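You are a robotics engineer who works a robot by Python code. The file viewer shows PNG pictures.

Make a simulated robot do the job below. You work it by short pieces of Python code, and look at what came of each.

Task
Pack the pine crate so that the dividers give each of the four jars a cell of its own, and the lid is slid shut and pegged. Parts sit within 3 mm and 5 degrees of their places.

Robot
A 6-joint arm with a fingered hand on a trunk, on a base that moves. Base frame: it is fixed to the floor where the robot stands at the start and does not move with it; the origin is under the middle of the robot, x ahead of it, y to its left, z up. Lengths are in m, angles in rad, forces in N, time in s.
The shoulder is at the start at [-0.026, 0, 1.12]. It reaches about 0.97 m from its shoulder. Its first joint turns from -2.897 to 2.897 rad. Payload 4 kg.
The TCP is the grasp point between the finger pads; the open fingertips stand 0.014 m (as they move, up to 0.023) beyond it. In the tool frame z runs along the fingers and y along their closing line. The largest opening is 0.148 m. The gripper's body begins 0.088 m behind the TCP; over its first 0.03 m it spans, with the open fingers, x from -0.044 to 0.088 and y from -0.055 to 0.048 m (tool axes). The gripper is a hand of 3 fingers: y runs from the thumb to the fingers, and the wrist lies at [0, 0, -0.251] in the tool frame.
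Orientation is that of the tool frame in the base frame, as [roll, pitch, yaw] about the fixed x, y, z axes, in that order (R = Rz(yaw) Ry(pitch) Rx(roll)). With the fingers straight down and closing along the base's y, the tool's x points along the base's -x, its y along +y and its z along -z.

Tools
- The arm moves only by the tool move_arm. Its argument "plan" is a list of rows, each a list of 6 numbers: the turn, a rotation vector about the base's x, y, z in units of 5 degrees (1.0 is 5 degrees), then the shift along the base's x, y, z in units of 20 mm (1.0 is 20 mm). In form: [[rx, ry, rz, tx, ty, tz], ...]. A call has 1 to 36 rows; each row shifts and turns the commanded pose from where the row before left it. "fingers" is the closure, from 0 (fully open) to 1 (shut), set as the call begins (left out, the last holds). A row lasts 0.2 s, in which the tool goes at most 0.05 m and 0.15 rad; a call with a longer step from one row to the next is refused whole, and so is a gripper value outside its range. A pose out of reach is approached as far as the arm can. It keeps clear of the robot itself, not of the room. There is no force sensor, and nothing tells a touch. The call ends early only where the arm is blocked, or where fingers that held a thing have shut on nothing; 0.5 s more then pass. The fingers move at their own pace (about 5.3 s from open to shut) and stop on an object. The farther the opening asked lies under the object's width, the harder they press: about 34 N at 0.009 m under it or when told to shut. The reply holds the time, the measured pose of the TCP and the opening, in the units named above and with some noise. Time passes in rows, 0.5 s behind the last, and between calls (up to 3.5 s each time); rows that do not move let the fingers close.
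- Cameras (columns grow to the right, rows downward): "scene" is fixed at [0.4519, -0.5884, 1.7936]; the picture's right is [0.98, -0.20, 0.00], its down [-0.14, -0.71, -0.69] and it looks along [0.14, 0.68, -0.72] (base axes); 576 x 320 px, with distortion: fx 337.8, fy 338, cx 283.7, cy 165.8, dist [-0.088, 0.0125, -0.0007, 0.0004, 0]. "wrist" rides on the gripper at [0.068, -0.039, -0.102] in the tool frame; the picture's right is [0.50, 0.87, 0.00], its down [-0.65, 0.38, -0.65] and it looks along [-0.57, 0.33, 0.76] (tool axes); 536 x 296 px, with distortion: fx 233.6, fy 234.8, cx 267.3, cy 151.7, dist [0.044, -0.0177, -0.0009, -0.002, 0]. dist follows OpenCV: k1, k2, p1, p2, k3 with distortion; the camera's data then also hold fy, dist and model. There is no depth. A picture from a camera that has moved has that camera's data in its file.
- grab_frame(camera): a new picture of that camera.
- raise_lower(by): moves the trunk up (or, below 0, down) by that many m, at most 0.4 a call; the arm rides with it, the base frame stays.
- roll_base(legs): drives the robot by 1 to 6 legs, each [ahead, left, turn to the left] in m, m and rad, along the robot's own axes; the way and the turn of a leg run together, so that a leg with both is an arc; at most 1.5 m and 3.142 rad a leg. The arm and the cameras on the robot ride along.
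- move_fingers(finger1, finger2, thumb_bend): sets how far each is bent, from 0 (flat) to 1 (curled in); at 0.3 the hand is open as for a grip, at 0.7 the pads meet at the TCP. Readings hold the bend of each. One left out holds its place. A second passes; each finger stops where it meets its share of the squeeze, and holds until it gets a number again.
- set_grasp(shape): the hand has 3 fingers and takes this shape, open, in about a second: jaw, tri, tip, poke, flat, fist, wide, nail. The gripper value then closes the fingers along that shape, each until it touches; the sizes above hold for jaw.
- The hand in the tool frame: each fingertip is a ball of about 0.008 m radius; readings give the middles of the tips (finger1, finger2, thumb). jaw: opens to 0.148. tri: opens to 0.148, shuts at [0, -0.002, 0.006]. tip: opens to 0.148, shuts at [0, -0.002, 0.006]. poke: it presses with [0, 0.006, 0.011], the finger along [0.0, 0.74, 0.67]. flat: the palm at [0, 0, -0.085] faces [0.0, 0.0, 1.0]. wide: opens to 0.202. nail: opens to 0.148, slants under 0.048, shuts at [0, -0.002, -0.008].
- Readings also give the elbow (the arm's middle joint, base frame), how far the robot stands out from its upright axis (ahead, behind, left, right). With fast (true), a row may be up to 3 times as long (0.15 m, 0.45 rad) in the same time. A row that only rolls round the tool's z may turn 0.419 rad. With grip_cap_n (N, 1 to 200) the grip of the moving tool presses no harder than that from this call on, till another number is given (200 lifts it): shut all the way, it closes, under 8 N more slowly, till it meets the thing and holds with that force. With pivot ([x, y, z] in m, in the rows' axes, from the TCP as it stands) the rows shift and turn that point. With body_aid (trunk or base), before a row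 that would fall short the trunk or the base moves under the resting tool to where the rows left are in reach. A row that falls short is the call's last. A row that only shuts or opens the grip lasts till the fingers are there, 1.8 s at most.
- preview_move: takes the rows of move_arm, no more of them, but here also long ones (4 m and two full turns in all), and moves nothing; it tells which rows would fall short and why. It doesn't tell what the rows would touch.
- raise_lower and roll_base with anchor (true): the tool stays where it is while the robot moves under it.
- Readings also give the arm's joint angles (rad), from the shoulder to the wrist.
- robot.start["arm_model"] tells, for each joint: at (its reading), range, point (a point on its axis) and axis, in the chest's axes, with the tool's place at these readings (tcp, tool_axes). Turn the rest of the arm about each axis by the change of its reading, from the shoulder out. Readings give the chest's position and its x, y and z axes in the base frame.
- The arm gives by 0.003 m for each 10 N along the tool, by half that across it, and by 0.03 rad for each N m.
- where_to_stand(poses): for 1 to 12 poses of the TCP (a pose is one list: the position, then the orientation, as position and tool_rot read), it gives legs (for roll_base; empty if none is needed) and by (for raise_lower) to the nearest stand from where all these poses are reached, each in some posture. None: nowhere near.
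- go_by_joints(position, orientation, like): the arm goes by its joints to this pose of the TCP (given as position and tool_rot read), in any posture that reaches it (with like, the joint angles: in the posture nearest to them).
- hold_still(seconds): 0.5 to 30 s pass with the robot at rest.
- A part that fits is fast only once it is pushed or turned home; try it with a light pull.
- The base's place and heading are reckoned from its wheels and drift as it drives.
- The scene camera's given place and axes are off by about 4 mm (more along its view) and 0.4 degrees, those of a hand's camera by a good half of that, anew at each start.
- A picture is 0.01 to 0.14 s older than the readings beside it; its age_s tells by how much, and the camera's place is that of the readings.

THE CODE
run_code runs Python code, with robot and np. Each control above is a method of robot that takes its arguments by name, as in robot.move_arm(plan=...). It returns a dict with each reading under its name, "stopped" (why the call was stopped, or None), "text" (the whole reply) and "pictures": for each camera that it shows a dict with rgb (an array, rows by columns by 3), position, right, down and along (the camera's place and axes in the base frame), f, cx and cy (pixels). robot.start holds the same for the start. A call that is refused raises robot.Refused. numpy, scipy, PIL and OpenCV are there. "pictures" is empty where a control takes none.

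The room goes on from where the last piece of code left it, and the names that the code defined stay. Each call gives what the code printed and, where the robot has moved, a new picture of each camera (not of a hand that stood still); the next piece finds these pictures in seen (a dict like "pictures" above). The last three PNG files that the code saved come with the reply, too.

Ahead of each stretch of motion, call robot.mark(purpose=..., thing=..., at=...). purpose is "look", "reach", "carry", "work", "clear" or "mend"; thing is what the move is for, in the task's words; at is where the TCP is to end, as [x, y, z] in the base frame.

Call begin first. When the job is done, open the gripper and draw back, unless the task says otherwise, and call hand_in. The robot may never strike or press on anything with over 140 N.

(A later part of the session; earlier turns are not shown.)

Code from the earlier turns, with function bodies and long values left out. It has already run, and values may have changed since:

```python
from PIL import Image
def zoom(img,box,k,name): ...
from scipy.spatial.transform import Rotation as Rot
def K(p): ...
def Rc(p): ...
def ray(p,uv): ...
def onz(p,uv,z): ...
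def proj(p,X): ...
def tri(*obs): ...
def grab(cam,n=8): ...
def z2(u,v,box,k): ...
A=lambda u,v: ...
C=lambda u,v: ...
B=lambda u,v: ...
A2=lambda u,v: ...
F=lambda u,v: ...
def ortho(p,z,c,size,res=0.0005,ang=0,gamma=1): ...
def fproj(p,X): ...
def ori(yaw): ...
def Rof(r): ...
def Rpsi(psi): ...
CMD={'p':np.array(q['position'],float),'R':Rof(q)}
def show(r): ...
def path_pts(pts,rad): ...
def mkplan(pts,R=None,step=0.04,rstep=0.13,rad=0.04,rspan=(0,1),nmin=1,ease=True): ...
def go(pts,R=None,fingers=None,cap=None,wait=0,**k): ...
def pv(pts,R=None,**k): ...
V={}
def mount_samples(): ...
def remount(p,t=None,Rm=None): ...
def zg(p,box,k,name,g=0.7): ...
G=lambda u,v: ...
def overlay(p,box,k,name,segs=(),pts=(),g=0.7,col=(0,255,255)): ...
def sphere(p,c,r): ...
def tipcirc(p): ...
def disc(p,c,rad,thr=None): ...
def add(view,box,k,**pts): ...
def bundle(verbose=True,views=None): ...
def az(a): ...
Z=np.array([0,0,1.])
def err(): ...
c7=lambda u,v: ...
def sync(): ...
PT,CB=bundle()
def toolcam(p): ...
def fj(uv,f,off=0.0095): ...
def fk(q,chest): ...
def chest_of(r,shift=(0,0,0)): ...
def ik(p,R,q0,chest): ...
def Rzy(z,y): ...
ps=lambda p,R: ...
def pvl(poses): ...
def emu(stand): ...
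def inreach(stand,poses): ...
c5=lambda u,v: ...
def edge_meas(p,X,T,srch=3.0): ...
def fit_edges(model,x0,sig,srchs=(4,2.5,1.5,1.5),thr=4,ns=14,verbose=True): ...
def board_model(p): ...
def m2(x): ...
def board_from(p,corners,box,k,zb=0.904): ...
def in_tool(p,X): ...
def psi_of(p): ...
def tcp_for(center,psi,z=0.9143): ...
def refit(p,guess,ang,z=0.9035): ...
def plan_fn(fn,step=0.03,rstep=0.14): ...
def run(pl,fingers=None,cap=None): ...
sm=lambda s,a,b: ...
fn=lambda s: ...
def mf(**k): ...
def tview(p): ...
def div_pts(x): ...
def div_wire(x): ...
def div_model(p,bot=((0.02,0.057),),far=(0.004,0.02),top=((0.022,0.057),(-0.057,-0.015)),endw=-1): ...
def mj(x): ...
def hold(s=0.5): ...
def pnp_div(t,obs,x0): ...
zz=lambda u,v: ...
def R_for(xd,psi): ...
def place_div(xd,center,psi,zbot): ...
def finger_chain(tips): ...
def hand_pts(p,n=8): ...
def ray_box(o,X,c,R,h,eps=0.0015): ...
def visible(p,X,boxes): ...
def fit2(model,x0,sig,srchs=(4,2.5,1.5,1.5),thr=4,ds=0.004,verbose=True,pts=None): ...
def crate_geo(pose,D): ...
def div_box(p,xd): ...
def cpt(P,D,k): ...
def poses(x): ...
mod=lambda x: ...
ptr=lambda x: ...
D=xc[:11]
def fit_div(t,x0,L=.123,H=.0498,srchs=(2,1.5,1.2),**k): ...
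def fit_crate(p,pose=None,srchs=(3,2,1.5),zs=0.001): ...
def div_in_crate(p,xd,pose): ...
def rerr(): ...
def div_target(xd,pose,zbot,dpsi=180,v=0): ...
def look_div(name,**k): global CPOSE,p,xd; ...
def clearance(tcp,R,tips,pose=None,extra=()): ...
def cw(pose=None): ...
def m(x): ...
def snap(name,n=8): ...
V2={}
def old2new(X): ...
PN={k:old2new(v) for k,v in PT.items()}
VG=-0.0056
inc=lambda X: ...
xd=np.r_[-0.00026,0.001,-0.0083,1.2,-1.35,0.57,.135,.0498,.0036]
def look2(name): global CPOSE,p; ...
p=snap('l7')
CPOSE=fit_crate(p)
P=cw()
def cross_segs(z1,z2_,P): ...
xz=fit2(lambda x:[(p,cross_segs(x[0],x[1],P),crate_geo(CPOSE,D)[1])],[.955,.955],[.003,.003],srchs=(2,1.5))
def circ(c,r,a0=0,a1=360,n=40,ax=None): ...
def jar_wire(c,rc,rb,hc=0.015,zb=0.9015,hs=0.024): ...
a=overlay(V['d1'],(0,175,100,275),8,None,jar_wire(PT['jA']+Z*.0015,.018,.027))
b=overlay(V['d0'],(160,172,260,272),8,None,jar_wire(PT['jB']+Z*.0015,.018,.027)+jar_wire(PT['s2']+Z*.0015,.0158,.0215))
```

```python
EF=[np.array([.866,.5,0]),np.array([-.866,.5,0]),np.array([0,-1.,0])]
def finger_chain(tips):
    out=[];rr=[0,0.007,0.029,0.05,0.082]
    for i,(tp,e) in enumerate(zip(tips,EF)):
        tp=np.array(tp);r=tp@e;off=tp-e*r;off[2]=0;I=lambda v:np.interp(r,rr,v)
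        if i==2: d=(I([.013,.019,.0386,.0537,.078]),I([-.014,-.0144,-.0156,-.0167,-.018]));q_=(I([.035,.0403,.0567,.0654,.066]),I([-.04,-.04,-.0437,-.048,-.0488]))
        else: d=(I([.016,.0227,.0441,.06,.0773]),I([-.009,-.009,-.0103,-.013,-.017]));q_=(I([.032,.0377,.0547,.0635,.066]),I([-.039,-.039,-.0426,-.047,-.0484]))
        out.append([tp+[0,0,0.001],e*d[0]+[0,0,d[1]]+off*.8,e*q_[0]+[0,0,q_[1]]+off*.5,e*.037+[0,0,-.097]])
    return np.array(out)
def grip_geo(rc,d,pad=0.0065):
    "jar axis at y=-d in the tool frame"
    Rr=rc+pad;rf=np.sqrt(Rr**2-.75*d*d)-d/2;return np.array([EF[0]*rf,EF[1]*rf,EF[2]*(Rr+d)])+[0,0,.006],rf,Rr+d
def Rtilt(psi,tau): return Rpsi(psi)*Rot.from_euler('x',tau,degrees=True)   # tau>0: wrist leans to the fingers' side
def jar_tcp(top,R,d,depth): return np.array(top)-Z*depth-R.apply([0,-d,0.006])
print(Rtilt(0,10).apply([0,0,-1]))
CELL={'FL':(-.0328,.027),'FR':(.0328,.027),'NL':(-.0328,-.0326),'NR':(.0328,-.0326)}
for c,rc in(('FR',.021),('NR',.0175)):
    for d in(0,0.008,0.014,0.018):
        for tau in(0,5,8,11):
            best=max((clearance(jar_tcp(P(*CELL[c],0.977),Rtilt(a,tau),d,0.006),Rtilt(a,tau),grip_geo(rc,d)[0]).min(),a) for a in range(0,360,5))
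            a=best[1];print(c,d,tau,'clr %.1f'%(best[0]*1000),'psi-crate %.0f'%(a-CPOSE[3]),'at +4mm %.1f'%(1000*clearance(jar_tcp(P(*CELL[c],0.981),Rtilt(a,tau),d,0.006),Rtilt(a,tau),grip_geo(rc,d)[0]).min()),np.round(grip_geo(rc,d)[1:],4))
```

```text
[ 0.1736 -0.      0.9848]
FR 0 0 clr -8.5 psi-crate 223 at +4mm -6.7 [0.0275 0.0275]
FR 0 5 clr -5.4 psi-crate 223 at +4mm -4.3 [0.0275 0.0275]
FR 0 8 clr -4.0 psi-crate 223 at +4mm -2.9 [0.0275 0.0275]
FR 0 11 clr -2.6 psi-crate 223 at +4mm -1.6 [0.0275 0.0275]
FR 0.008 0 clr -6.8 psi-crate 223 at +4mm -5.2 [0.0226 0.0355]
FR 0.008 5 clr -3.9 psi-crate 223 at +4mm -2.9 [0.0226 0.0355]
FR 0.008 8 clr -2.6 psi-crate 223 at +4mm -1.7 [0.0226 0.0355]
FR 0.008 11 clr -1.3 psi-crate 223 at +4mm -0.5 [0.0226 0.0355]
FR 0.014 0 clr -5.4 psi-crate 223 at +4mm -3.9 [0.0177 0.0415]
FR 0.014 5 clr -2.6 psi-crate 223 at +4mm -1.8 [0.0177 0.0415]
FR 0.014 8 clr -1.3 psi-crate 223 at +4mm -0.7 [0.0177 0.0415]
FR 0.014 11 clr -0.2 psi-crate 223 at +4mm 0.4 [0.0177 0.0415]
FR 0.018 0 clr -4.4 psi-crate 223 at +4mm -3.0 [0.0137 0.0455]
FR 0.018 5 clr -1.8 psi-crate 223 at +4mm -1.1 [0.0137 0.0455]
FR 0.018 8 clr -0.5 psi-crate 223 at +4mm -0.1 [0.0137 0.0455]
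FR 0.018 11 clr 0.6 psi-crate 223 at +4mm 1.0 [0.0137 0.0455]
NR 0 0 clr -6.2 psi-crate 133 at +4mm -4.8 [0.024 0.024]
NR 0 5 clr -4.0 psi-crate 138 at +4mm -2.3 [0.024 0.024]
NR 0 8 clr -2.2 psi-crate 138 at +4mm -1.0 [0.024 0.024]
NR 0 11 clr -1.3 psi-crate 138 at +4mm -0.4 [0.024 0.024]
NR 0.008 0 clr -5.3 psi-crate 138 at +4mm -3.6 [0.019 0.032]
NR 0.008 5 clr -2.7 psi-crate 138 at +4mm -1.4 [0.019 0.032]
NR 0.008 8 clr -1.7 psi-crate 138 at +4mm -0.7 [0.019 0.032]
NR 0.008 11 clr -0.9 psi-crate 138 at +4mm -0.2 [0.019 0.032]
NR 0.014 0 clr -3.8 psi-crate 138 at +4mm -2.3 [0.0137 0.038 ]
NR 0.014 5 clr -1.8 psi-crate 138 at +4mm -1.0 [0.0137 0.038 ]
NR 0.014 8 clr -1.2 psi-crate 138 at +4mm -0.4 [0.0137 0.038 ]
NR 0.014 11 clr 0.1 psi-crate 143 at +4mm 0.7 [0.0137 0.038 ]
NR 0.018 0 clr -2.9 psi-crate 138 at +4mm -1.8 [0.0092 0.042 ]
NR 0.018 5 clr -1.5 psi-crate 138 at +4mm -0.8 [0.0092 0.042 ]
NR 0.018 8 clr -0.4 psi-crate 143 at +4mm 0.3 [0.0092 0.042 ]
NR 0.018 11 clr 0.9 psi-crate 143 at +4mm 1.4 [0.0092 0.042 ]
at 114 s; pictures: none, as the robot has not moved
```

```python
bend=lambda r:float(0.3+(0.082-r)/0.185)
J=dict(rc=.0175,rb=.023,d=0.012,tau=10,psi=151,depth=0.008)
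top=np.r_[PN['s2'][:2],0.9745];R=Rtilt(J['psi'],J['tau']);g=jar_tcp(top,R,J['d'],J['depth'])
hov=g+Z*0.03+az(169)*0.012;p0=CMD['p'].copy()
way=[p0+Z*0.075,[0.66,0.12,1.05],hov+[-.03,.03,.03],hov]
pv(way+[g],R,step=0.045,rspan=(0.1,0.9))
robot.mark(purpose='reach',thing='far small jar',at=list(map(float,g)))
go([p0+Z*0.05],step=0.02)
go(way[1:],R,fingers=0.70,step=0.045,rspan=(0.0,0.9))
p=snap('j0');overlay(p,(180,20,380,200),6,'a.png',jar_wire(top,J['rc'],J['rb']));
```

```text
every row is in reach
fingertips at the last pose, as now bent (base frame): [[0.835, -0.197, 0.963], [0.851, -0.165, 0.963], [0.863, -0.192, 0.967]]
t 115.0 stop None pos [0.4763, 0.4358, 1.0236] err mm [ 1.1  0.1 -1.5] psi 102.71 rot err deg [ 0.11  0.11 -0.2 ] 
  w 0.015 bend [0.63, 0.63, 0.67] tips [[0.0185, 0.01, 0.0061], [-0.0182, 0.0108, 0.0065], [0.0006, -0.013, 0.0059]] q [-0.639, 0.529, 0.0, 1.4, -0.045, 1.096, -0.785]
t 119.2 stop None pos [0.8406, -0.1827, 0.9993] err mm [ 1.3 -0.1 -1. ] psi 151.12 rot err deg [0.   0.13 0.11] 
  w 0.045 bend [0.58, 0.58, 0.58] tips [[0.0251, 0.0147, 0.0061], [-0.0258, 0.0139, 0.0068], [-0.0002, -0.0296, 0.0064]] q [0.545, 0.791, 0.0, 0.986, 0.019, 1.084, -2.826]
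at 119 s; pictures: scene, wrist, a.png
```

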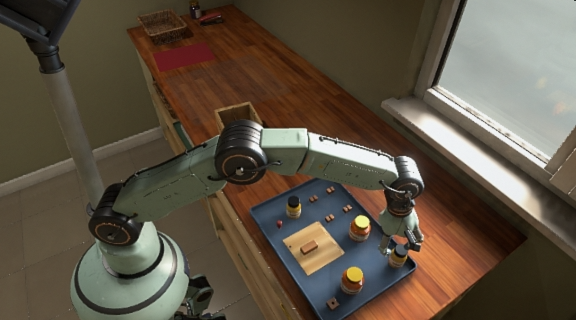

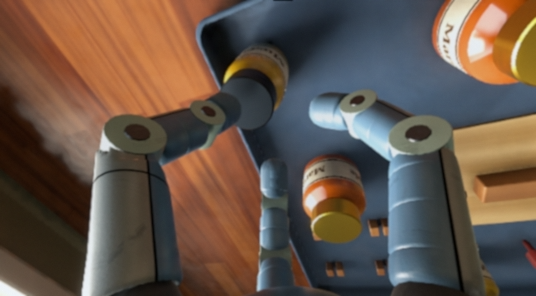

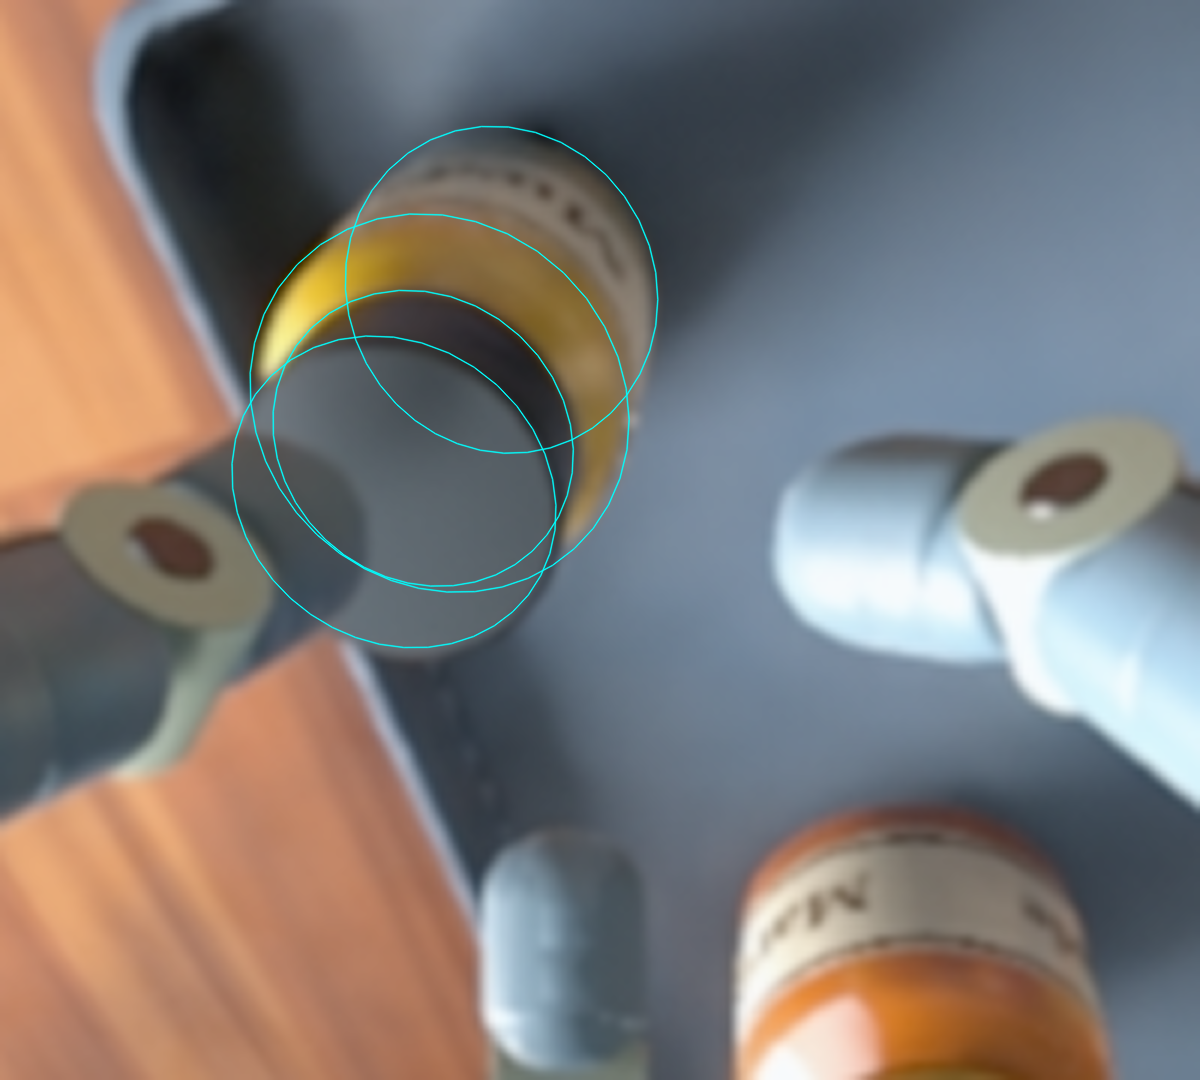

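```python
def jar_segs(p,x):
    "x: top centre(3), tilt rotvec x,y deg, rc, hc, rb"
    c=x[:3];Rj=Rot.from_rotvec(np.radians([x[3],x[4],0])).as_matrix();rc,hc,rb=x[5:8];o=Rj.T@(p['position']-c);a=np.degrees(np.arctan2(o[1],o[0]));dh=np.hypot(o[0],o[1]);S=[]
    W=lambda r,t,h:c+Rj@(az(t)*r-Z*h)
    def arc(r,h,ts):
        for t in ts: m=W(r,a+t,h);tg=Rj@az(a+t+90)*0.0005;S.append((m-tg,m+tg))
    arc(rc-0.0003,0.0003,range(85,280,10));arc(rc-0.0003,0.0003,range(-60,61,20));arc(rc,hc,range(-60,61,12));arc(rb-0.001,0.071,range(-45,46,15))
    t=np.degrees(np.arccos(min(.99,rb/dh)))
    for s in(-1,1): S.append((W(rb,a+s*t,0.03),W(rb,a+s*t,0.064)))
    return S
def jar_axis(x): return Rot.from_rotvec(np.radians([x[3],x[4],0])).apply(Z)
def fit_jar(views,x0,sig,srchs=(4,2.5,1.5),boxes=()):
    x=fit2(lambda x:[(v,jar_segs(v,x),boxes) for v in views],x0,sig,srchs=srchs,thr=3);print('jar',x);return x
xj=fit_jar([p],np.r_[top,0,0,.0175,.015,.023],[.002,.002,0,0,0,.001,.002,.001])
xB=fit_jar([p,V2['l0']],np.r_[PN['jB'],0,0,.021,.015,.029],[.002,.002,.002,0,0,.001,.002,.001])
def jar_fingers(J,gap_f,gap_t):
    rf=grip_geo(J['rc']+gap_f,J['d'])[1];rt=grip_geo(J['rc']+gap_t,J['d'])[2];return dict(finger1=bend(rf),finger2=bend(rf),thumb_bend=bend(rt))
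mf(**jar_fingers(J,0.007,0.007))
top=xj[:3];g=jar_tcp(top,R,J['d'],J['depth'])
go([g+Z*0.022,g],step=0.008,rad=0.005)
p=snap('j1');xj=fit_jar([V2['j0'],p],xj,[.002,.002,.002,0,0,.001,.002,.001]);print(in_tool(p,xj[:3]))
overlay(p,(160,20,380,220),5,'a.png',jar_wire(xj[:3],xj[5],xj[7],xj[6])+tipcirc(p));
```

```text
n/mad [(74, 0.31)] sd [0.0001 0.0001 0.0001 0.0005 0.0002]
jar [ 0.8627 -0.1899  0.9745  0.      0.      0.018   0.0178  0.0227]
n/mad [(100, 0.18), (69, 0.31)] sd [0.0001 0.0001 0.0001 0.0001 0.0002 0.0001]
jar [ 0.7849 -0.0822  0.9756  0.      0.      0.0214  0.0162  0.0297]
t 120.1 stop None pos [0.8406, -0.1826, 0.9994] err mm [ 1.3  0.  -0.9] psi 151.12 rot err deg [-0.05  0.02  0.11] 
  w 0.0445 bend [0.61, 0.61, 0.51] tips [[0.0208, 0.013, 0.0059], [-0.0219, 0.0125, 0.006], [-0.0001, -0.0432, 0.0058]] q [0.545, 0.789, 0.0, 0.99, 0.017, 1.08, -2.824]
t 122.0 stop None pos [0.8522, -0.1844, 0.9707] err mm [ 0.8 -0.7  0.4] psi 151.12 rot err deg [-0.05  0.02  0.11] 
  w 0.0445 bend [0.61, 0.61, 0.51] tips [[0.0208, 0.0124, 0.0058], [-0.0208, 0.0128, 0.0063], [-0.0001, -0.0432, 0.0058]] q [0.538, 0.859, 0.0, 0.935, 0.016, 1.063, -2.817]
n/mad [(75, 0.62), (86, 0.45)] sd [0.0002 0.0004 0.0008 0.0001 0.0003 0.0002]
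jar [ 0.8639 -0.1856  0.9656  0.      0.      0.019   0.0193  0.0241]
[-0.0044 -0.0109  0.0067]
at 122 s; pictures: scene, wrist, a.png
```

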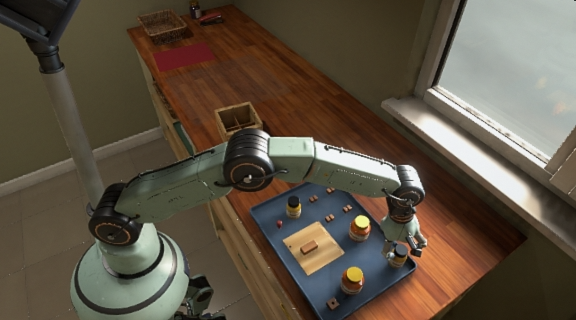

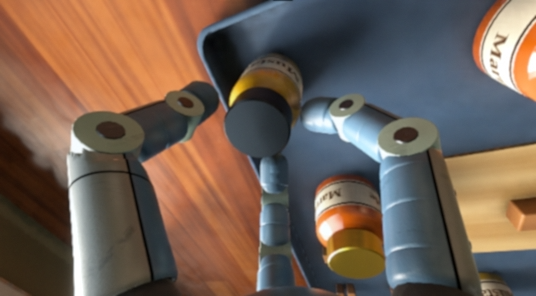

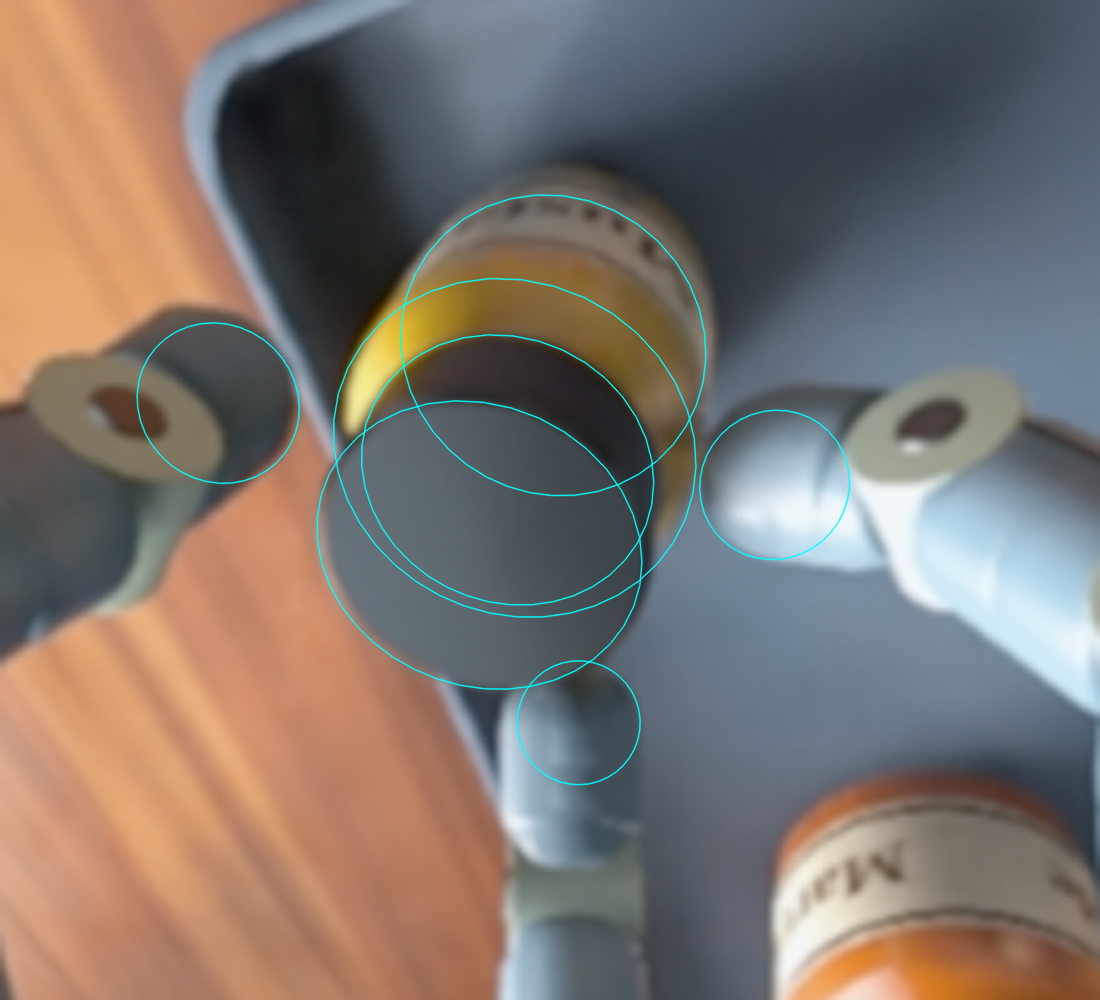

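```python
xj=fit_jar([p],np.r_[top,0,0,.018,.0165,.023],[.002,.002,0,0,0,.001,.002,.001]);print(in_tool(p,xj[:3]),'want',R.inv().apply(top-g))
x1_=fit_jar([p],xB,[.002,.002,.003,0,0,0,0,0]);x0_=fit_jar([V2['j0']],xB,[.002,.002,.003,0,0,0,0,0])
overlay(p,(160,20,400,290),4,'a.png',jar_wire(xj[:3],xj[5],xj[7],xj[6])+jar_wire(x1_[:3],xB[5],xB[7],xB[6])+tipcirc(p));
```

```text
n/mad [(92, 0.28)] sd [0.0001 0.0001 0.0001 0.0004 0.0001]
jar [ 0.8617 -0.191   0.9745  0.      0.      0.0177  0.0176  0.0231]
[ 0.0014 -0.013  -0.0019] want [ 0.     -0.0134 -0.0019]
n/mad [(76, 0.24)] sd [0.0001 0.0004 0.0002]
jar [ 0.7845 -0.0826  0.975   0.      0.      0.0214  0.0162  0.0297]
n/mad [(102, 0.19)] sd [0.0001 0.0003 0.0003]
jar [ 0.7849 -0.0819  0.9755  0.      0.      0.0214  0.0162  0.0297]
at 122 s; pictures: a.png
```

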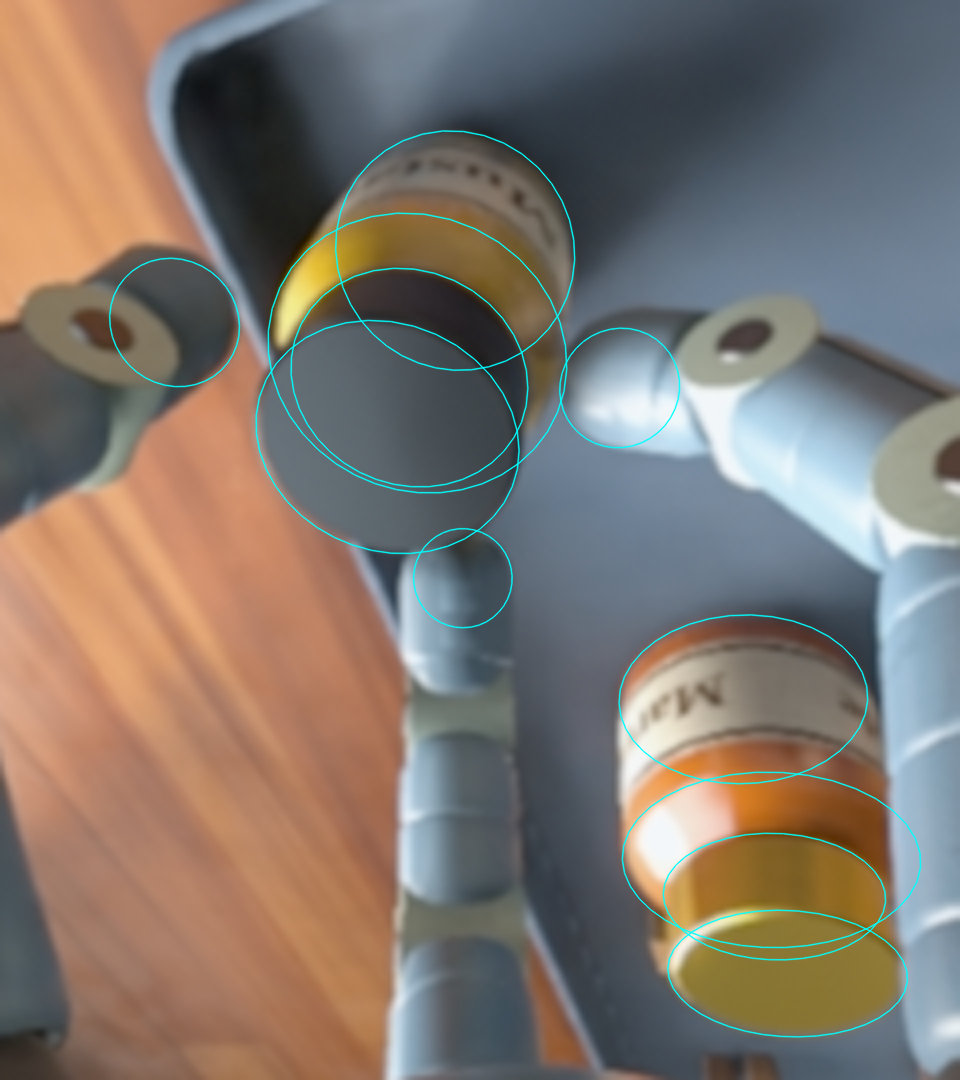

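```python
go([CMD['p']+R.apply([0.001,0,0])],cap=14)
mf(**jar_fingers(J,-0.003,-0.003));hold(0.5)
p=snap('j2');xj=fit_jar([p],xj,[.002,.002,0,2,2,0,0,0]);print(in_tool(p,xj[:3]))
robot.mark(purpose='carry',thing='far small jar',at=list(map(float,P(*CELL['NR'],0.975))))
dp=Z*0.02+az(169)*0.005
go([CMD['p']+dp],step=0.007)
p=snap('j3');x_=xj.copy();x_[:3]+=dp;xj=fit_jar([p],x_,[.002,.002,0.001,2,2,0,0,0]);print(in_tool(p,xj[:3]))
def jar_show(p,x,extra=(),name='a.png',box=(140,0,420,230),g=.65):
    Rj=Rot.from_rotvec(np.radians([x[3],x[4],0])).as_matrix();a=Rj@Z
    overlay(p,box,5,name,[circ(x[:3]-a*h,r,ax=Rj) for h,r in((0,x[5]),(x[6],x[5]),(0.071,x[7]-.001))]+list(extra),g=g)
jar_show(p,xj)
```

```text
t 122.6 stop None pos [0.851, -0.1844, 0.9715] err mm [0.1 0.2 1.2] psi 151.12 rot err deg [-0.05  0.02  0.11] 
  w 0.0445 bend [0.61, 0.61, 0.51] tips [[0.0208, 0.0124, 0.0058], [-0.0208, 0.0128, 0.0063], [-0.0001, -0.0432, 0.0058]] q [0.539, 0.857, 0.0, 0.939, 0.017, 1.061, -2.819]
t 123.8 stop None pos [0.8508, -0.1841, 0.972] err mm [-0.1  0.5  1.7] psi 151.12 rot err deg [-0.05  0.02  0.11] 
  w 0.0313 bend [0.63, 0.65, 0.56] tips [[0.0161, 0.0093, 0.0085], [-0.0141, 0.0081, 0.0065], [-0.0001, -0.0352, 0.0066]] q [0.539, 0.855, 0.0, 0.939, 0.016, 1.063, -2.819]
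t 124.3 stop None pos [0.8508, -0.1842, 0.9717] err mm [-0.1  0.4  1.4] psi 151.10 rot err deg [0.1  0.07 0.11] 
  w 0.0312 bend [0.63, 0.66, 0.55] tips [[0.0168, 0.0076, 0.008], [-0.0128, 0.0081, 0.007], [-0.0001, -0.0344, 0.0056]] q [0.539, 0.857, 0.0, 0.937, 0.016, 1.066, -2.819]
n/mad [(70, 0.29)] sd [0.0001 0.0001 0.1843 0.2136]
jar [ 0.8598 -0.1915  0.9745  2.6264 -3.3164  0.0177  0.0176  0.0231]
[ 0.0018 -0.0117 -0.0022]
t 125.4 stop None pos [0.8466, -0.1838, 0.9892] err mm [ 0.6 -0.2 -1.1] psi 151.06 rot err deg [0.   0.13 0.05] 
  w 0.0312 bend [0.63, 0.66, 0.55] tips [[0.0169, 0.0086, 0.0089], [-0.0128, 0.0081, 0.007], [0.0007, -0.0336, 0.005]] q [0.543, 0.822, 0.0, 0.953, 0.017, 1.086, -2.822]
n/mad [(70, 0.21)] sd [0.0001 0.0002 0.0003 0.2311 0.2112]
jar [ 0.8541 -0.1909  0.994   3.6309 -5.9392  0.0177  0.0176  0.0231]
[ 0.0025 -0.0111 -0.0018]
at 125 s; pictures: scene, wrist, a.png
```

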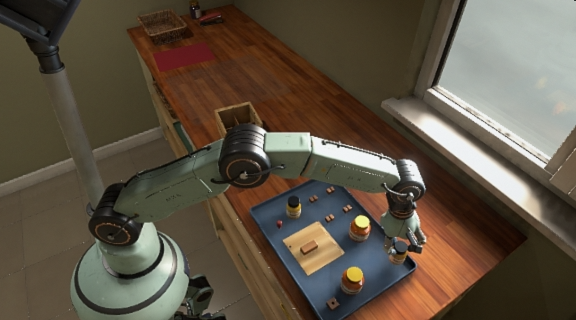

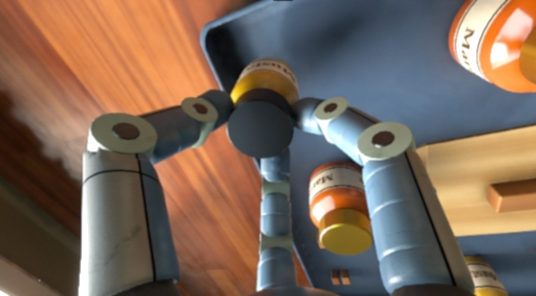

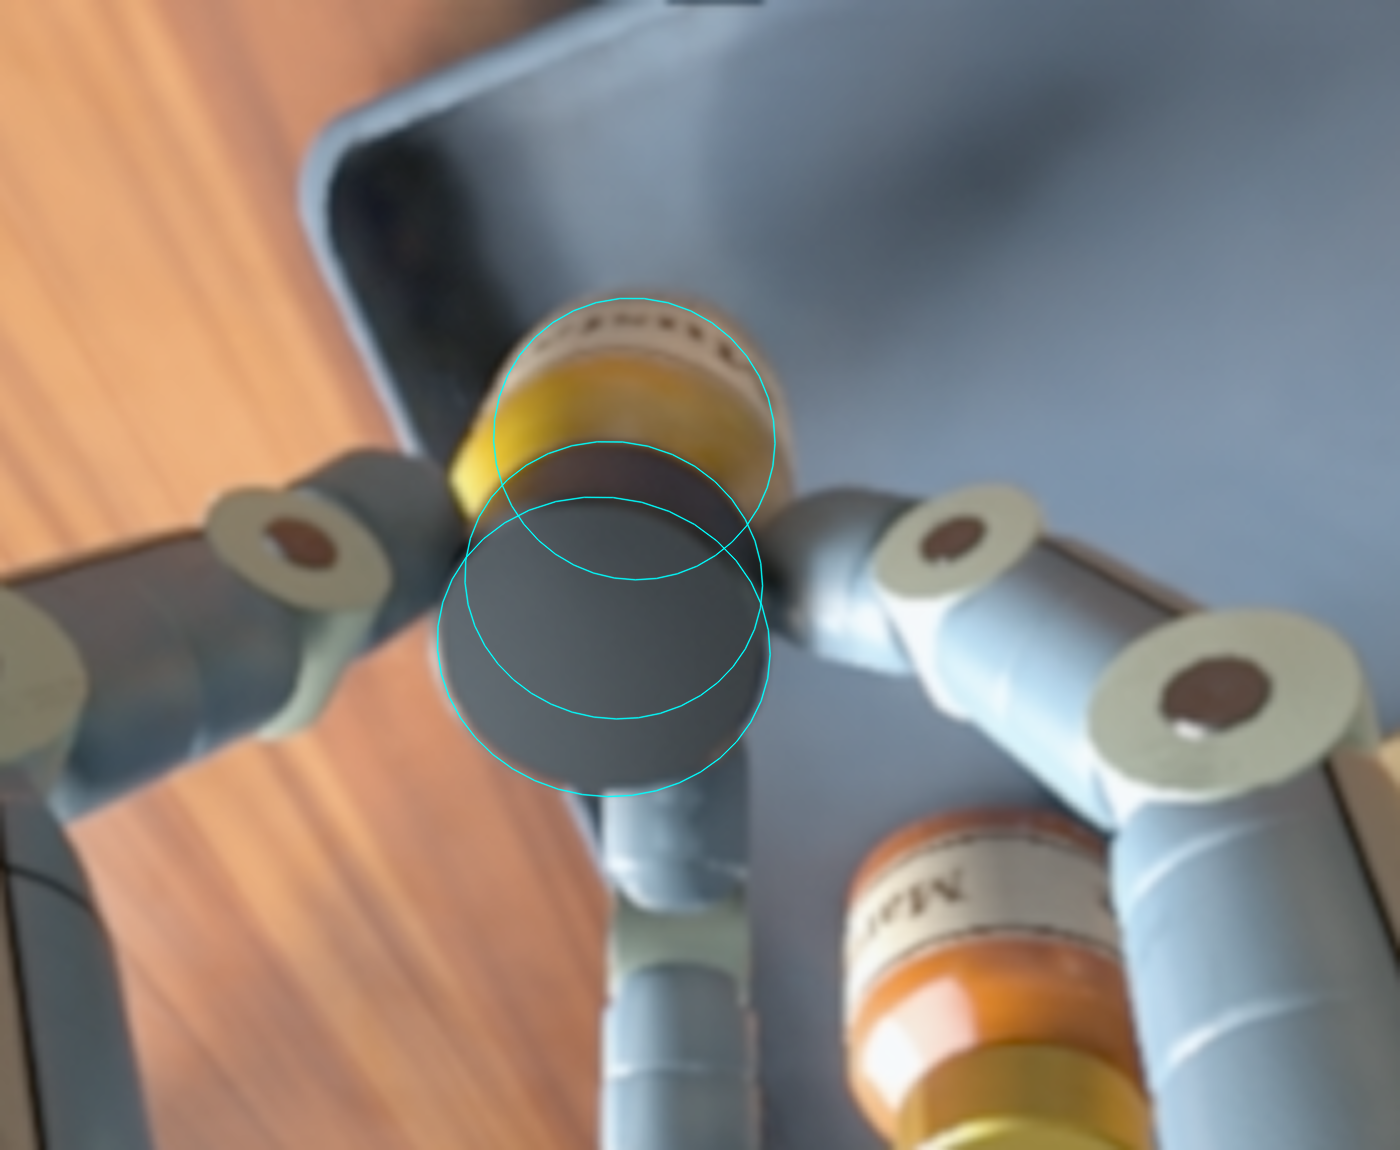

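```python
hold(1.5)
p=snap('j4');xj=fit_jar([p],xj,[.002,.002,0.001,2,2,0,0,0])
def jar_in_hand(p,x): return in_tool(p,x[:3]),p['R'].T@jar_axis(x)
jt,ja=jar_in_hand(p,xj);print(jt,ja)
def R_upright(ja,psi,lean=(0,0)):
    R=Rpsi(psi);a=R.apply(ja);v=np.cross(a,Z);s=np.linalg.norm(v)
    return Rot.from_rotvec(np.radians([lean[0],lean[1],0]))*Rot.from_rotvec(v/max(s,1e-9)*np.arcsin(s))*R
def jar_pose(cell,ztop,psi,off=(0,0),lean=(0,0)):
    R=R_upright(ja,psi,lean);return cw()(CELL[cell][0]+off[0],CELL[cell][1]+off[1],ztop)-R.apply(jt),R
for c,sg_ in(('NR',-1),('NL',1)):
    for a in (range(130,185,10) if c=='NR' else range(30,90,10)):
        print(c,a,[(clearance(*jar_pose(c,0.9775,a,(sg_*o,0.001)),p['tips'])*1000).round(1)[:3] for o in(0,0.0025)])
```

```text
t 126.9 stop None pos [0.8466, -0.1838, 0.9891] err mm [ 0.6 -0.2 -1.2] psi 151.06 rot err deg [0.   0.13 0.05] 
  w 0.0312 bend [0.63, 0.66, 0.55] tips [[0.0169, 0.0086, 0.0089], [-0.0128, 0.0081, 0.007], [0.0007, -0.0336, 0.005]] q [0.543, 0.822, 0.0, 0.951, 0.017, 1.086, -2.822]
n/mad [(70, 0.31)] sd [0.0001 0.0002 0.0003 0.2805 0.2644]
jar [ 0.8541 -0.1907  0.9939  3.3498 -6.2058  0.0177  0.0176  0.0231]
[ 0.0023 -0.0109 -0.0017] [ 0.1034 -0.1071 -0.9889]
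NR 130 [array([26.6,  1.1, -5.2]), array([26.6,  3.5, -5.2])]
NR 140 [array([21.7,  9.5, -2.7]), array([21.7, 11.8, -2.7])]
NR 150 [array([15. , 18.4, -4.3]), array([15. , 20.8, -2. ])]
NR 160 [array([ 8.3, 23. , -6.6]), array([ 8.3, 23. , -4.5])]
NR 170 [array([ 1.9, 25.1, -7.9]), array([ 1.9, 25.1, -6.2])]
NR 180 [array([-3.8, 28.7, -8.8]), array([-3.8, 28.7, -6.9])]
NL 30 [array([35.1, -5.3, -6.8]), array([37.6, -5.3, -4.7])]
NL 40 [array([31.3,  0.9, -4.6]), array([33.8,  0.9, -2.2])]
NL 50 [array([26.4,  8. , -1.3]), array([28.9,  8. , -1.1])]
NL 60 [array([19.5, 15.5, -4.1]), array([22. , 15.5, -4.1])]
NL 70 [array([12. , 23. , -6.2]), array([14.5, 23. , -6.2])]
NL 80 [array([ 4.7, 28.9, -8. ]), array([ 7.1, 28.9, -8. ])]
at 127 s; pictures: scene, wrist
```

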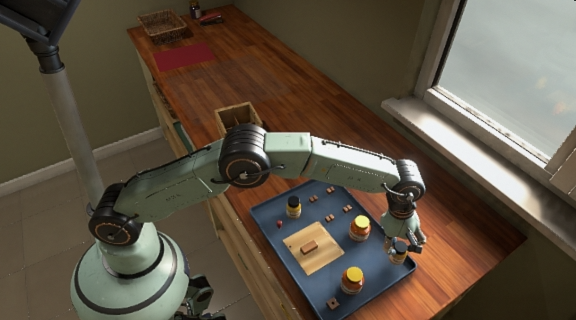

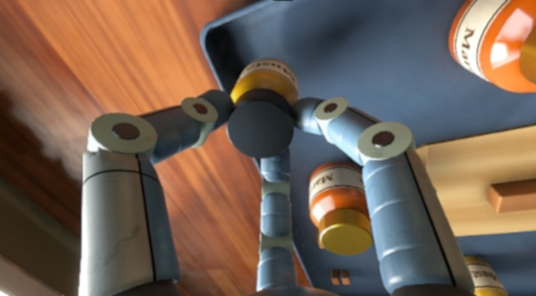

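```python
HJ=0.073
def jar_pose(cell,zbot,psi,off=(0,0),lean=(0,0)):
    "off: of the jar's foot, lean: deg of its top toward +u,+v"
    u,v=az(CPOSE[3]),az(CPOSE[3]+90);Rl=Rot.from_rotvec(np.radians(lean[0])*v-np.radians(lean[1])*u);R=Rl*R_upright(ja,psi)
    return cw()(CELL[cell][0]+off[0],CELL[cell][1]+off[1],zbot)+Rl.apply(Z)*HJ-R.apply(jt),R
off=(-0.001,0.0005);lean=(-3,1)
best=max((clearance(*jar_pose('NR',0.9055,a,off,lean),p['tips']).min(),a) for a in range(135,170));print(best)
PS=best[1];tp,R=jar_pose('NR',1.002,PS,off,lean);p0=CMD['p'].copy()
way=[p0+[-0.025,0.004,0.08],[0.72,0.08,1.085],tp+[.04,-.08,.008],tp]
pv(way,R,step=0.03,rad=0.03,rspan=(0.15,0.9))
go(way,R,step=0.03,rad=0.03,rspan=(0.15,0.9))
def look_jar(name,zs=0.0007):
    global p,xj,jt,ja,CPOSE
    p=snap(name);a=p['R']@ja;x_=xj.copy();x_[:3]=p['tcp']+p['R']@jt;x_[3:5]=np.degrees(np.cross(Z,a))[:2]
    Rj=Rot.from_rotvec(np.radians([x_[3],x_[4],0])).as_matrix();p['occ']=[(x_[:3]-a*0.0365,Rj@Rot.from_euler('z',t_,degrees=True).as_matrix(),np.array([x_[7]+.002,x_[7]*.45,.038])) for t_ in(0,45,90,135)]
    CPOSE=fit_crate(p);p['occ']=[]
    xj=fit_jar([p],x_,[.001,.001,zs,1,1,0,0,0],srchs=(2.5,1.5,1.2),boxes=crate_geo(CPOSE,D)[1]+div_boxes());jt,ja=jar_in_hand(p,xj)
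    Rz=Rot.from_euler('z',CPOSE[3],degrees=True);inc=lambda X:(Rz.inv().apply(X-CPOSE[:3])*1000).round(1)
    print('in hand',jt,ja,'top',inc(xj[:3]),'foot',inc(xj[:3]-jar_axis(xj)*HJ),'clr',(clearance(p['tcp'],CMD['R'],p['tips'])*1000).round(1))
    jar_show(p,xj,crate_geo(CPOSE,D)[0]+cross_segs(.954,.954,cw()))
def div_boxes():
    Rz=Rot.from_euler('z',CPOSE[3],degrees=True).as_matrix();P=cw();return [(P(0,0,.929),Rz,np.array([.002,.058,.025])),(P(0,VG,.929),Rz,np.array([.064,.002,.025]))]
look_jar('j5')
```

```text
(np.float64(0.0018979598498045213), 150)
every row is in reach
fingertips at the last pose, as now bent (base frame): [[0.486, 0.413, 1.062], [0.501, 0.439, 1.062], [0.531, 0.407, 1.072]]
t 132.8 stop None pos [0.5012, 0.4243, 1.0712] err mm [ 0.7 -0.9 -0.1] psi 150.13 rot err deg [0.36 0.17 0.01] 
  w 0.0312 bend [0.63, 0.66, 0.55] tips [[0.0169, 0.0086, 0.0089], [-0.0118, 0.0082, 0.0058], [0.0007, -0.0336, 0.005]] q [-0.684, 0.569, 0.0, 1.203, -0.248, 1.349, -1.513]
n/mad [(154, 0.22)] sd [0.0001 0.0001 0.0001 0.0568]
crate [ 0.4738  0.4413  0.0001 12.084 ]
n/mad [(72, 0.2)] sd [0.0001 0.0002 0.0003 0.1636 0.1972]
jar [ 0.5085  0.4175  1.0752  0.6372 -2.8524  0.0177  0.0176  0.0231]
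in hand [ 0.0028 -0.0113 -0.002 ] [ 0.1154 -0.1199 -0.9861] top [  28.9  -30.6 1075.1] foot [  32.7  -30.6 1002.2] clr [ 75.5  68.8  68.6 181.7]
at 133 s; pictures: scene, wrist, a.png
```

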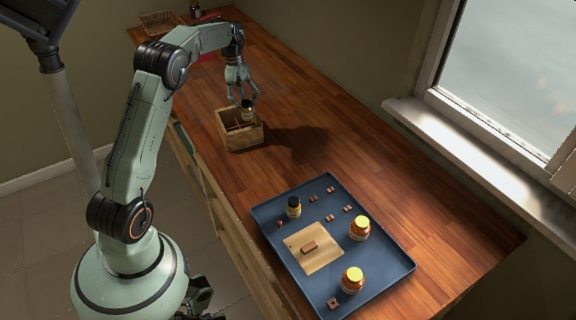

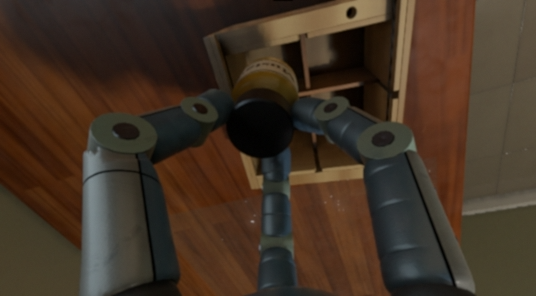

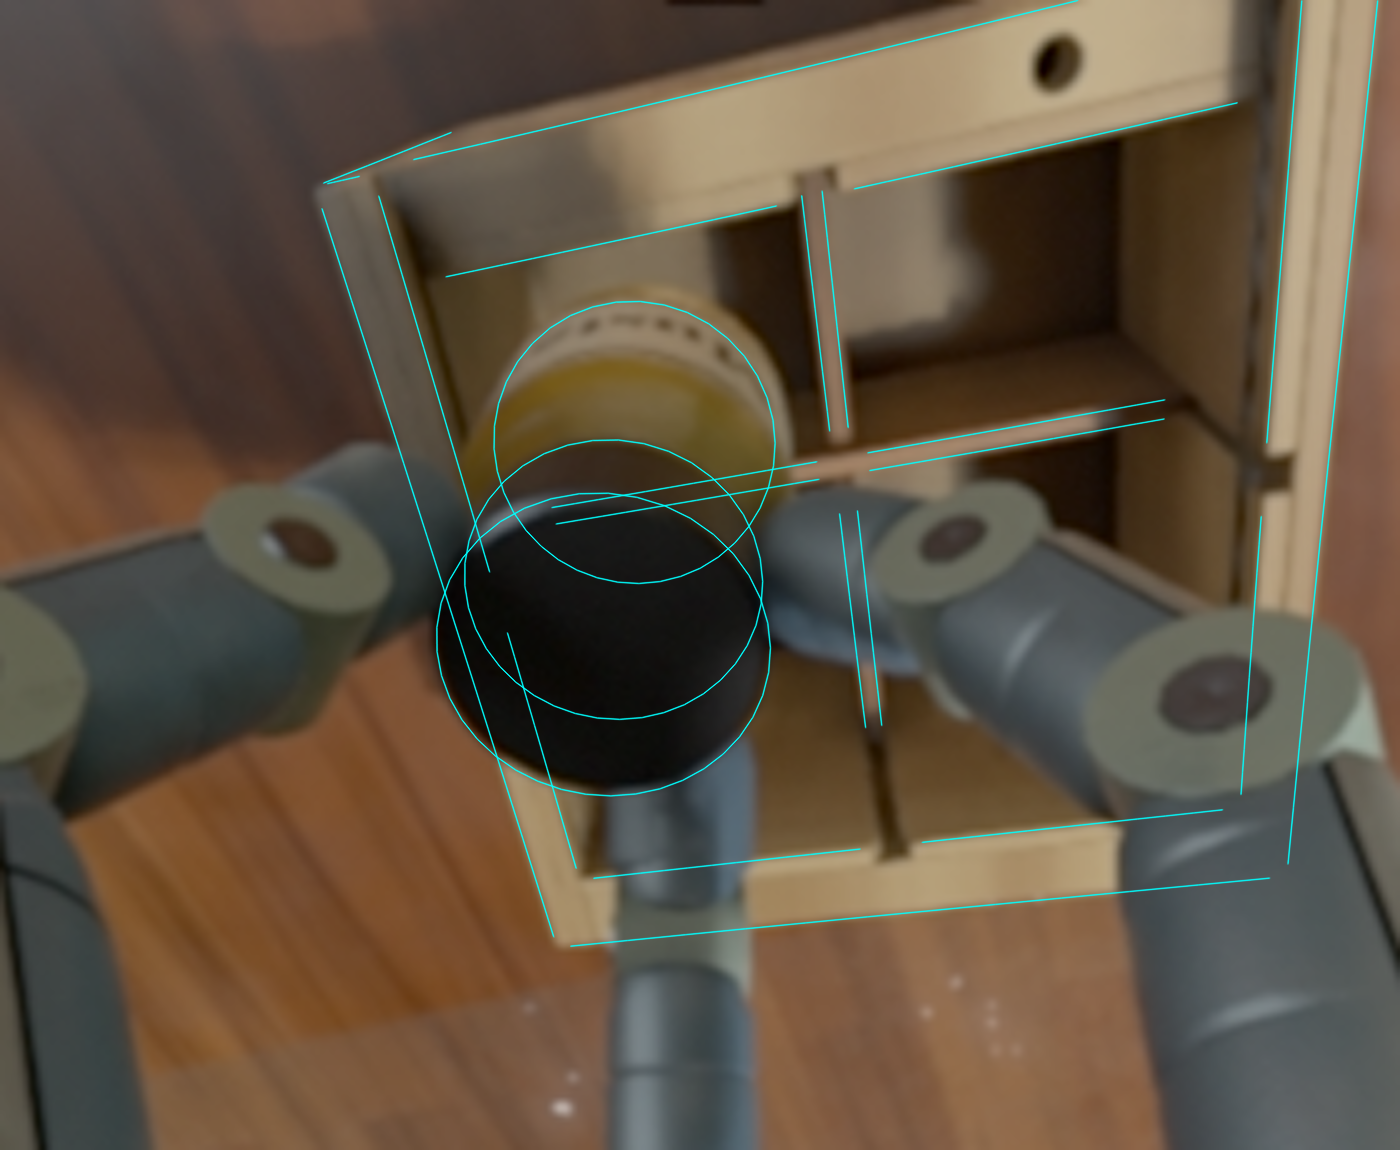

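```python
tp,R=jar_pose('NR',0.94,PS,(-0.001,0.0015),(-3,0.3))
go([tp+Z*0.05,tp],R,step=0.008,rad=0.004,rspan=(0,0.3))
look_jar('j6')
```

```text
t 135.1 stop None pos [0.4997, 0.4256, 1.0084] err mm [ 0.1  0.8 -0.6] psi 150.10 rot err deg [ 0.18  0.07 -0.03] 
  w 0.0312 bend [0.63, 0.66, 0.55] tips [[0.0169, 0.0086, 0.0089], [-0.0118, 0.0082, 0.0058], [0.0007, -0.0336, 0.005]] q [-0.681, 0.623, 0.0, 1.295, -0.264, 1.21, -1.477]
n/mad [(181, 0.2)] sd [0.     0.     0.0001 0.0417]
crate [ 0.4744  0.4411  0.001  12.1019]
n/mad [(65, 0.17)] sd [0.0001 0.0002 0.0003 0.2279 0.1803]
jar [ 0.5077  0.4171  1.0132 -0.1246 -2.1856  0.0177  0.0176  0.0231]
in hand [ 0.0028 -0.0114 -0.0021] [ 0.1014 -0.1281 -0.9866] top [  27.6  -30.4 1012.2] foot [ 30.2 -31.2 939.2] clr [ 24.   30.7  13.4 122. ]
at 135 s; pictures: scene, wrist, a.png
```

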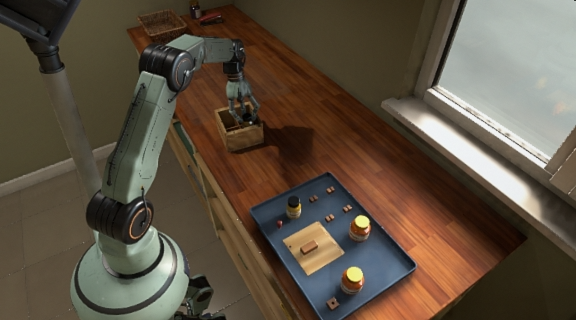

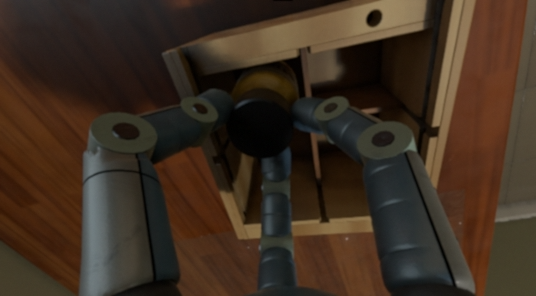

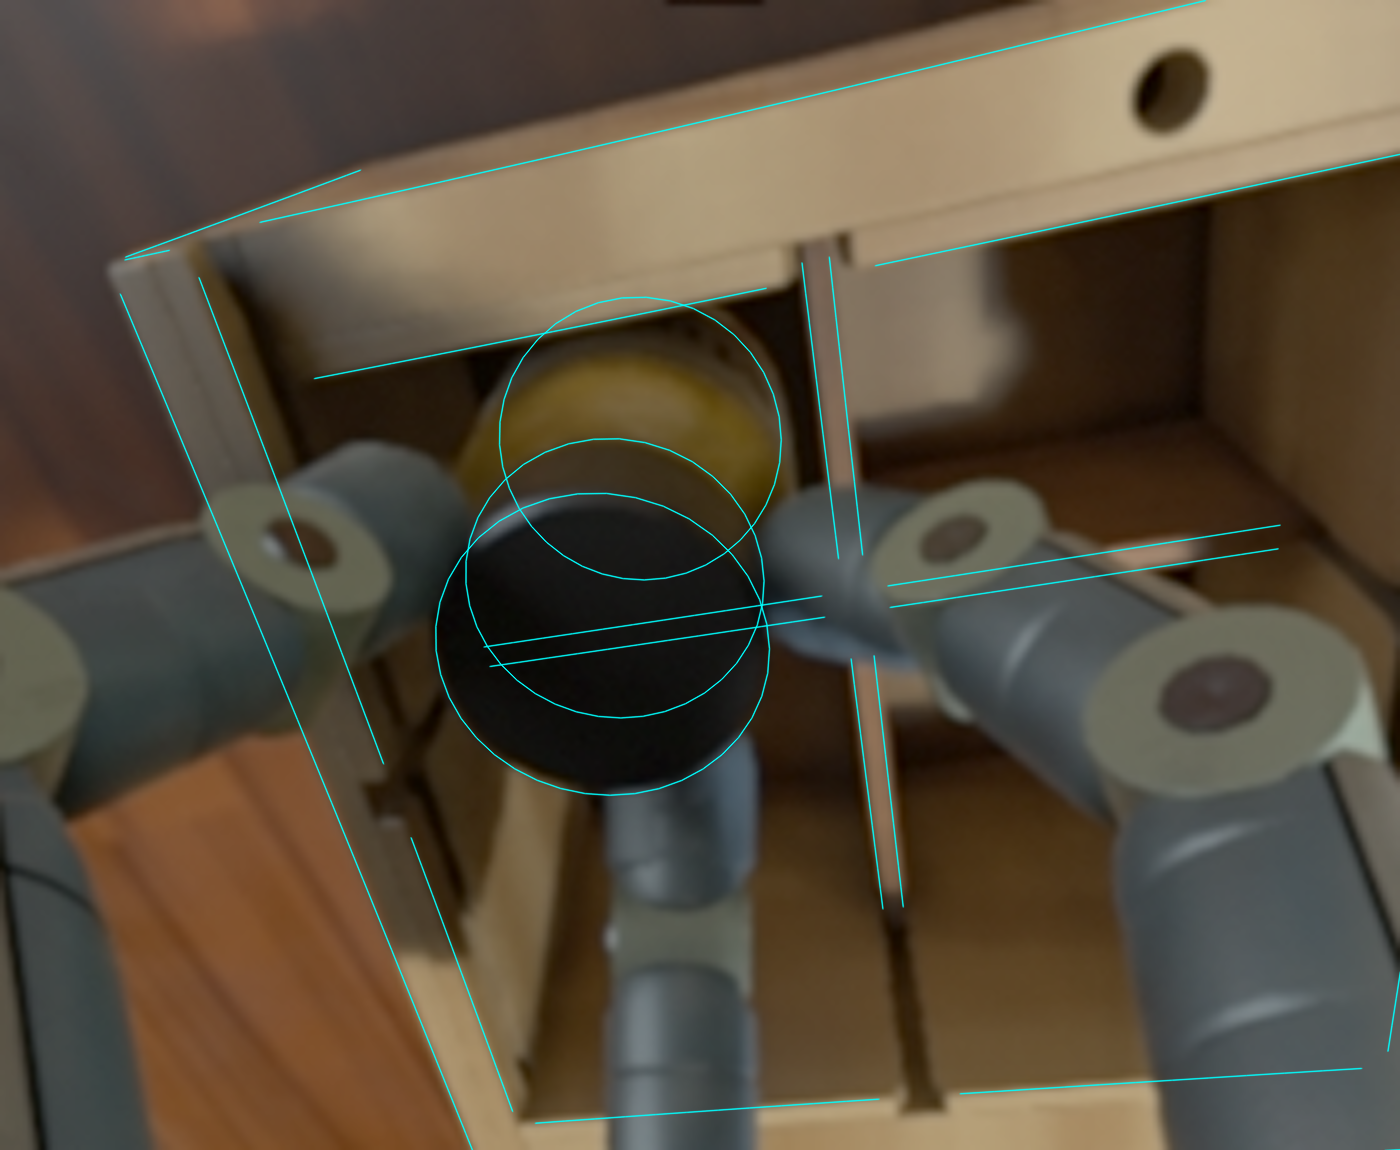

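```python
u,v=az(CPOSE[3]),az(CPOSE[3]+90)
tp=CMD['p']+u*0.0015-v*0.0007-Z*0.034;print(clearance(tp,CMD['R'],p['tips'])*1000)
go([tp],step=0.006)
look_jar('j7')
robot.mark(purpose='clear',thing='far small jar',at=list(map(float,tp+Z*0.06)))
f=jar_fingers(J,0.007,0.003);mf(**f)
p=snap('j8');CPOSE=fit_crate(p)
def cap_only(p,cell,rc,rb,z=0.9775):
    x=fit2(lambda x:[(p,jar_segs(p,x)[:38],crate_geo(CPOSE,D)[1])],np.r_[cw()(*CELL[cell],z),0,0,rc,.017,rb],[.003,.003,.001,0,0,0,0,0],srchs=(7,5,3,1.5),thr=2.5)
    print(cell,(Rot.from_euler('z',-CPOSE[3],degrees=True).apply(x[:3]-CPOSE[:3])*1000).round(1));return x
x_=cap_only(p,'NR',.0177,.0231);jar_show(p,x_,crate_geo(CPOSE,D)[0],'b.png',g=.5)
```

```text
[15.9597 21.0034  0.8328 88.057 ]
t 137.2 stop None pos [0.5018, 0.4229, 0.9738] err mm [ 0.6 -1.6 -1.2] psi 150.20 rot err deg [0.23 0.04 0.08] 
  w 0.0312 bend [0.63, 0.66, 0.55] tips [[0.0169, 0.0086, 0.0089], [-0.0118, 0.0082, 0.0058], [0.0007, -0.0336, 0.005]] q [-0.672, 0.66, 0.0, 1.333, -0.272, 1.136, -1.464]
n/mad [(145, 0.23)] sd [0.     0.     0.     0.0439]
crate [ 0.4741  0.4424  0.0019 12.1909]
n/mad [(32, 0.25)] sd [0.0001 0.0003 0.0007 0.9554 0.5333]
jar [ 0.5088  0.4172  0.9787 -1.5037 -4.8697  0.0177  0.0176  0.0231]
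in hand [ 0.0026 -0.0107 -0.0018] [ 0.1043 -0.0758 -0.9917] top [ 28.6 -31.9 976.9] foot [ 34.3 -35.1 904.2] clr [14.6 22.1  0.6 87.2]
t 138.4 stop None pos [0.5019, 0.4245, 0.9744] err mm [ 0.7  0.  -0.6] psi 150.16 rot err deg [0.16 0.15 0.02] 
  w 0.0343 bend [0.62, 0.61, 0.54] tips [[0.0186, 0.0104, 0.009], [-0.0198, 0.0137, 0.0058], [-0.0007, -0.0358, 0.0049]] q [-0.672, 0.658, 0.0, 1.333, -0.274, 1.136, -1.464]
n/mad [(65, 0.25)] sd [0.0001 0.0001 0.0001 0.076 ]
crate [ 0.473   0.4423  0.0009 12.4574]
n/mad [(42, 0.22)] sd [0.0001 0.0002 0.0003]
NR [ 29.5 -32.6 978.1]
at 139 s; pictures: scene, wrist, a.png, b.png
```

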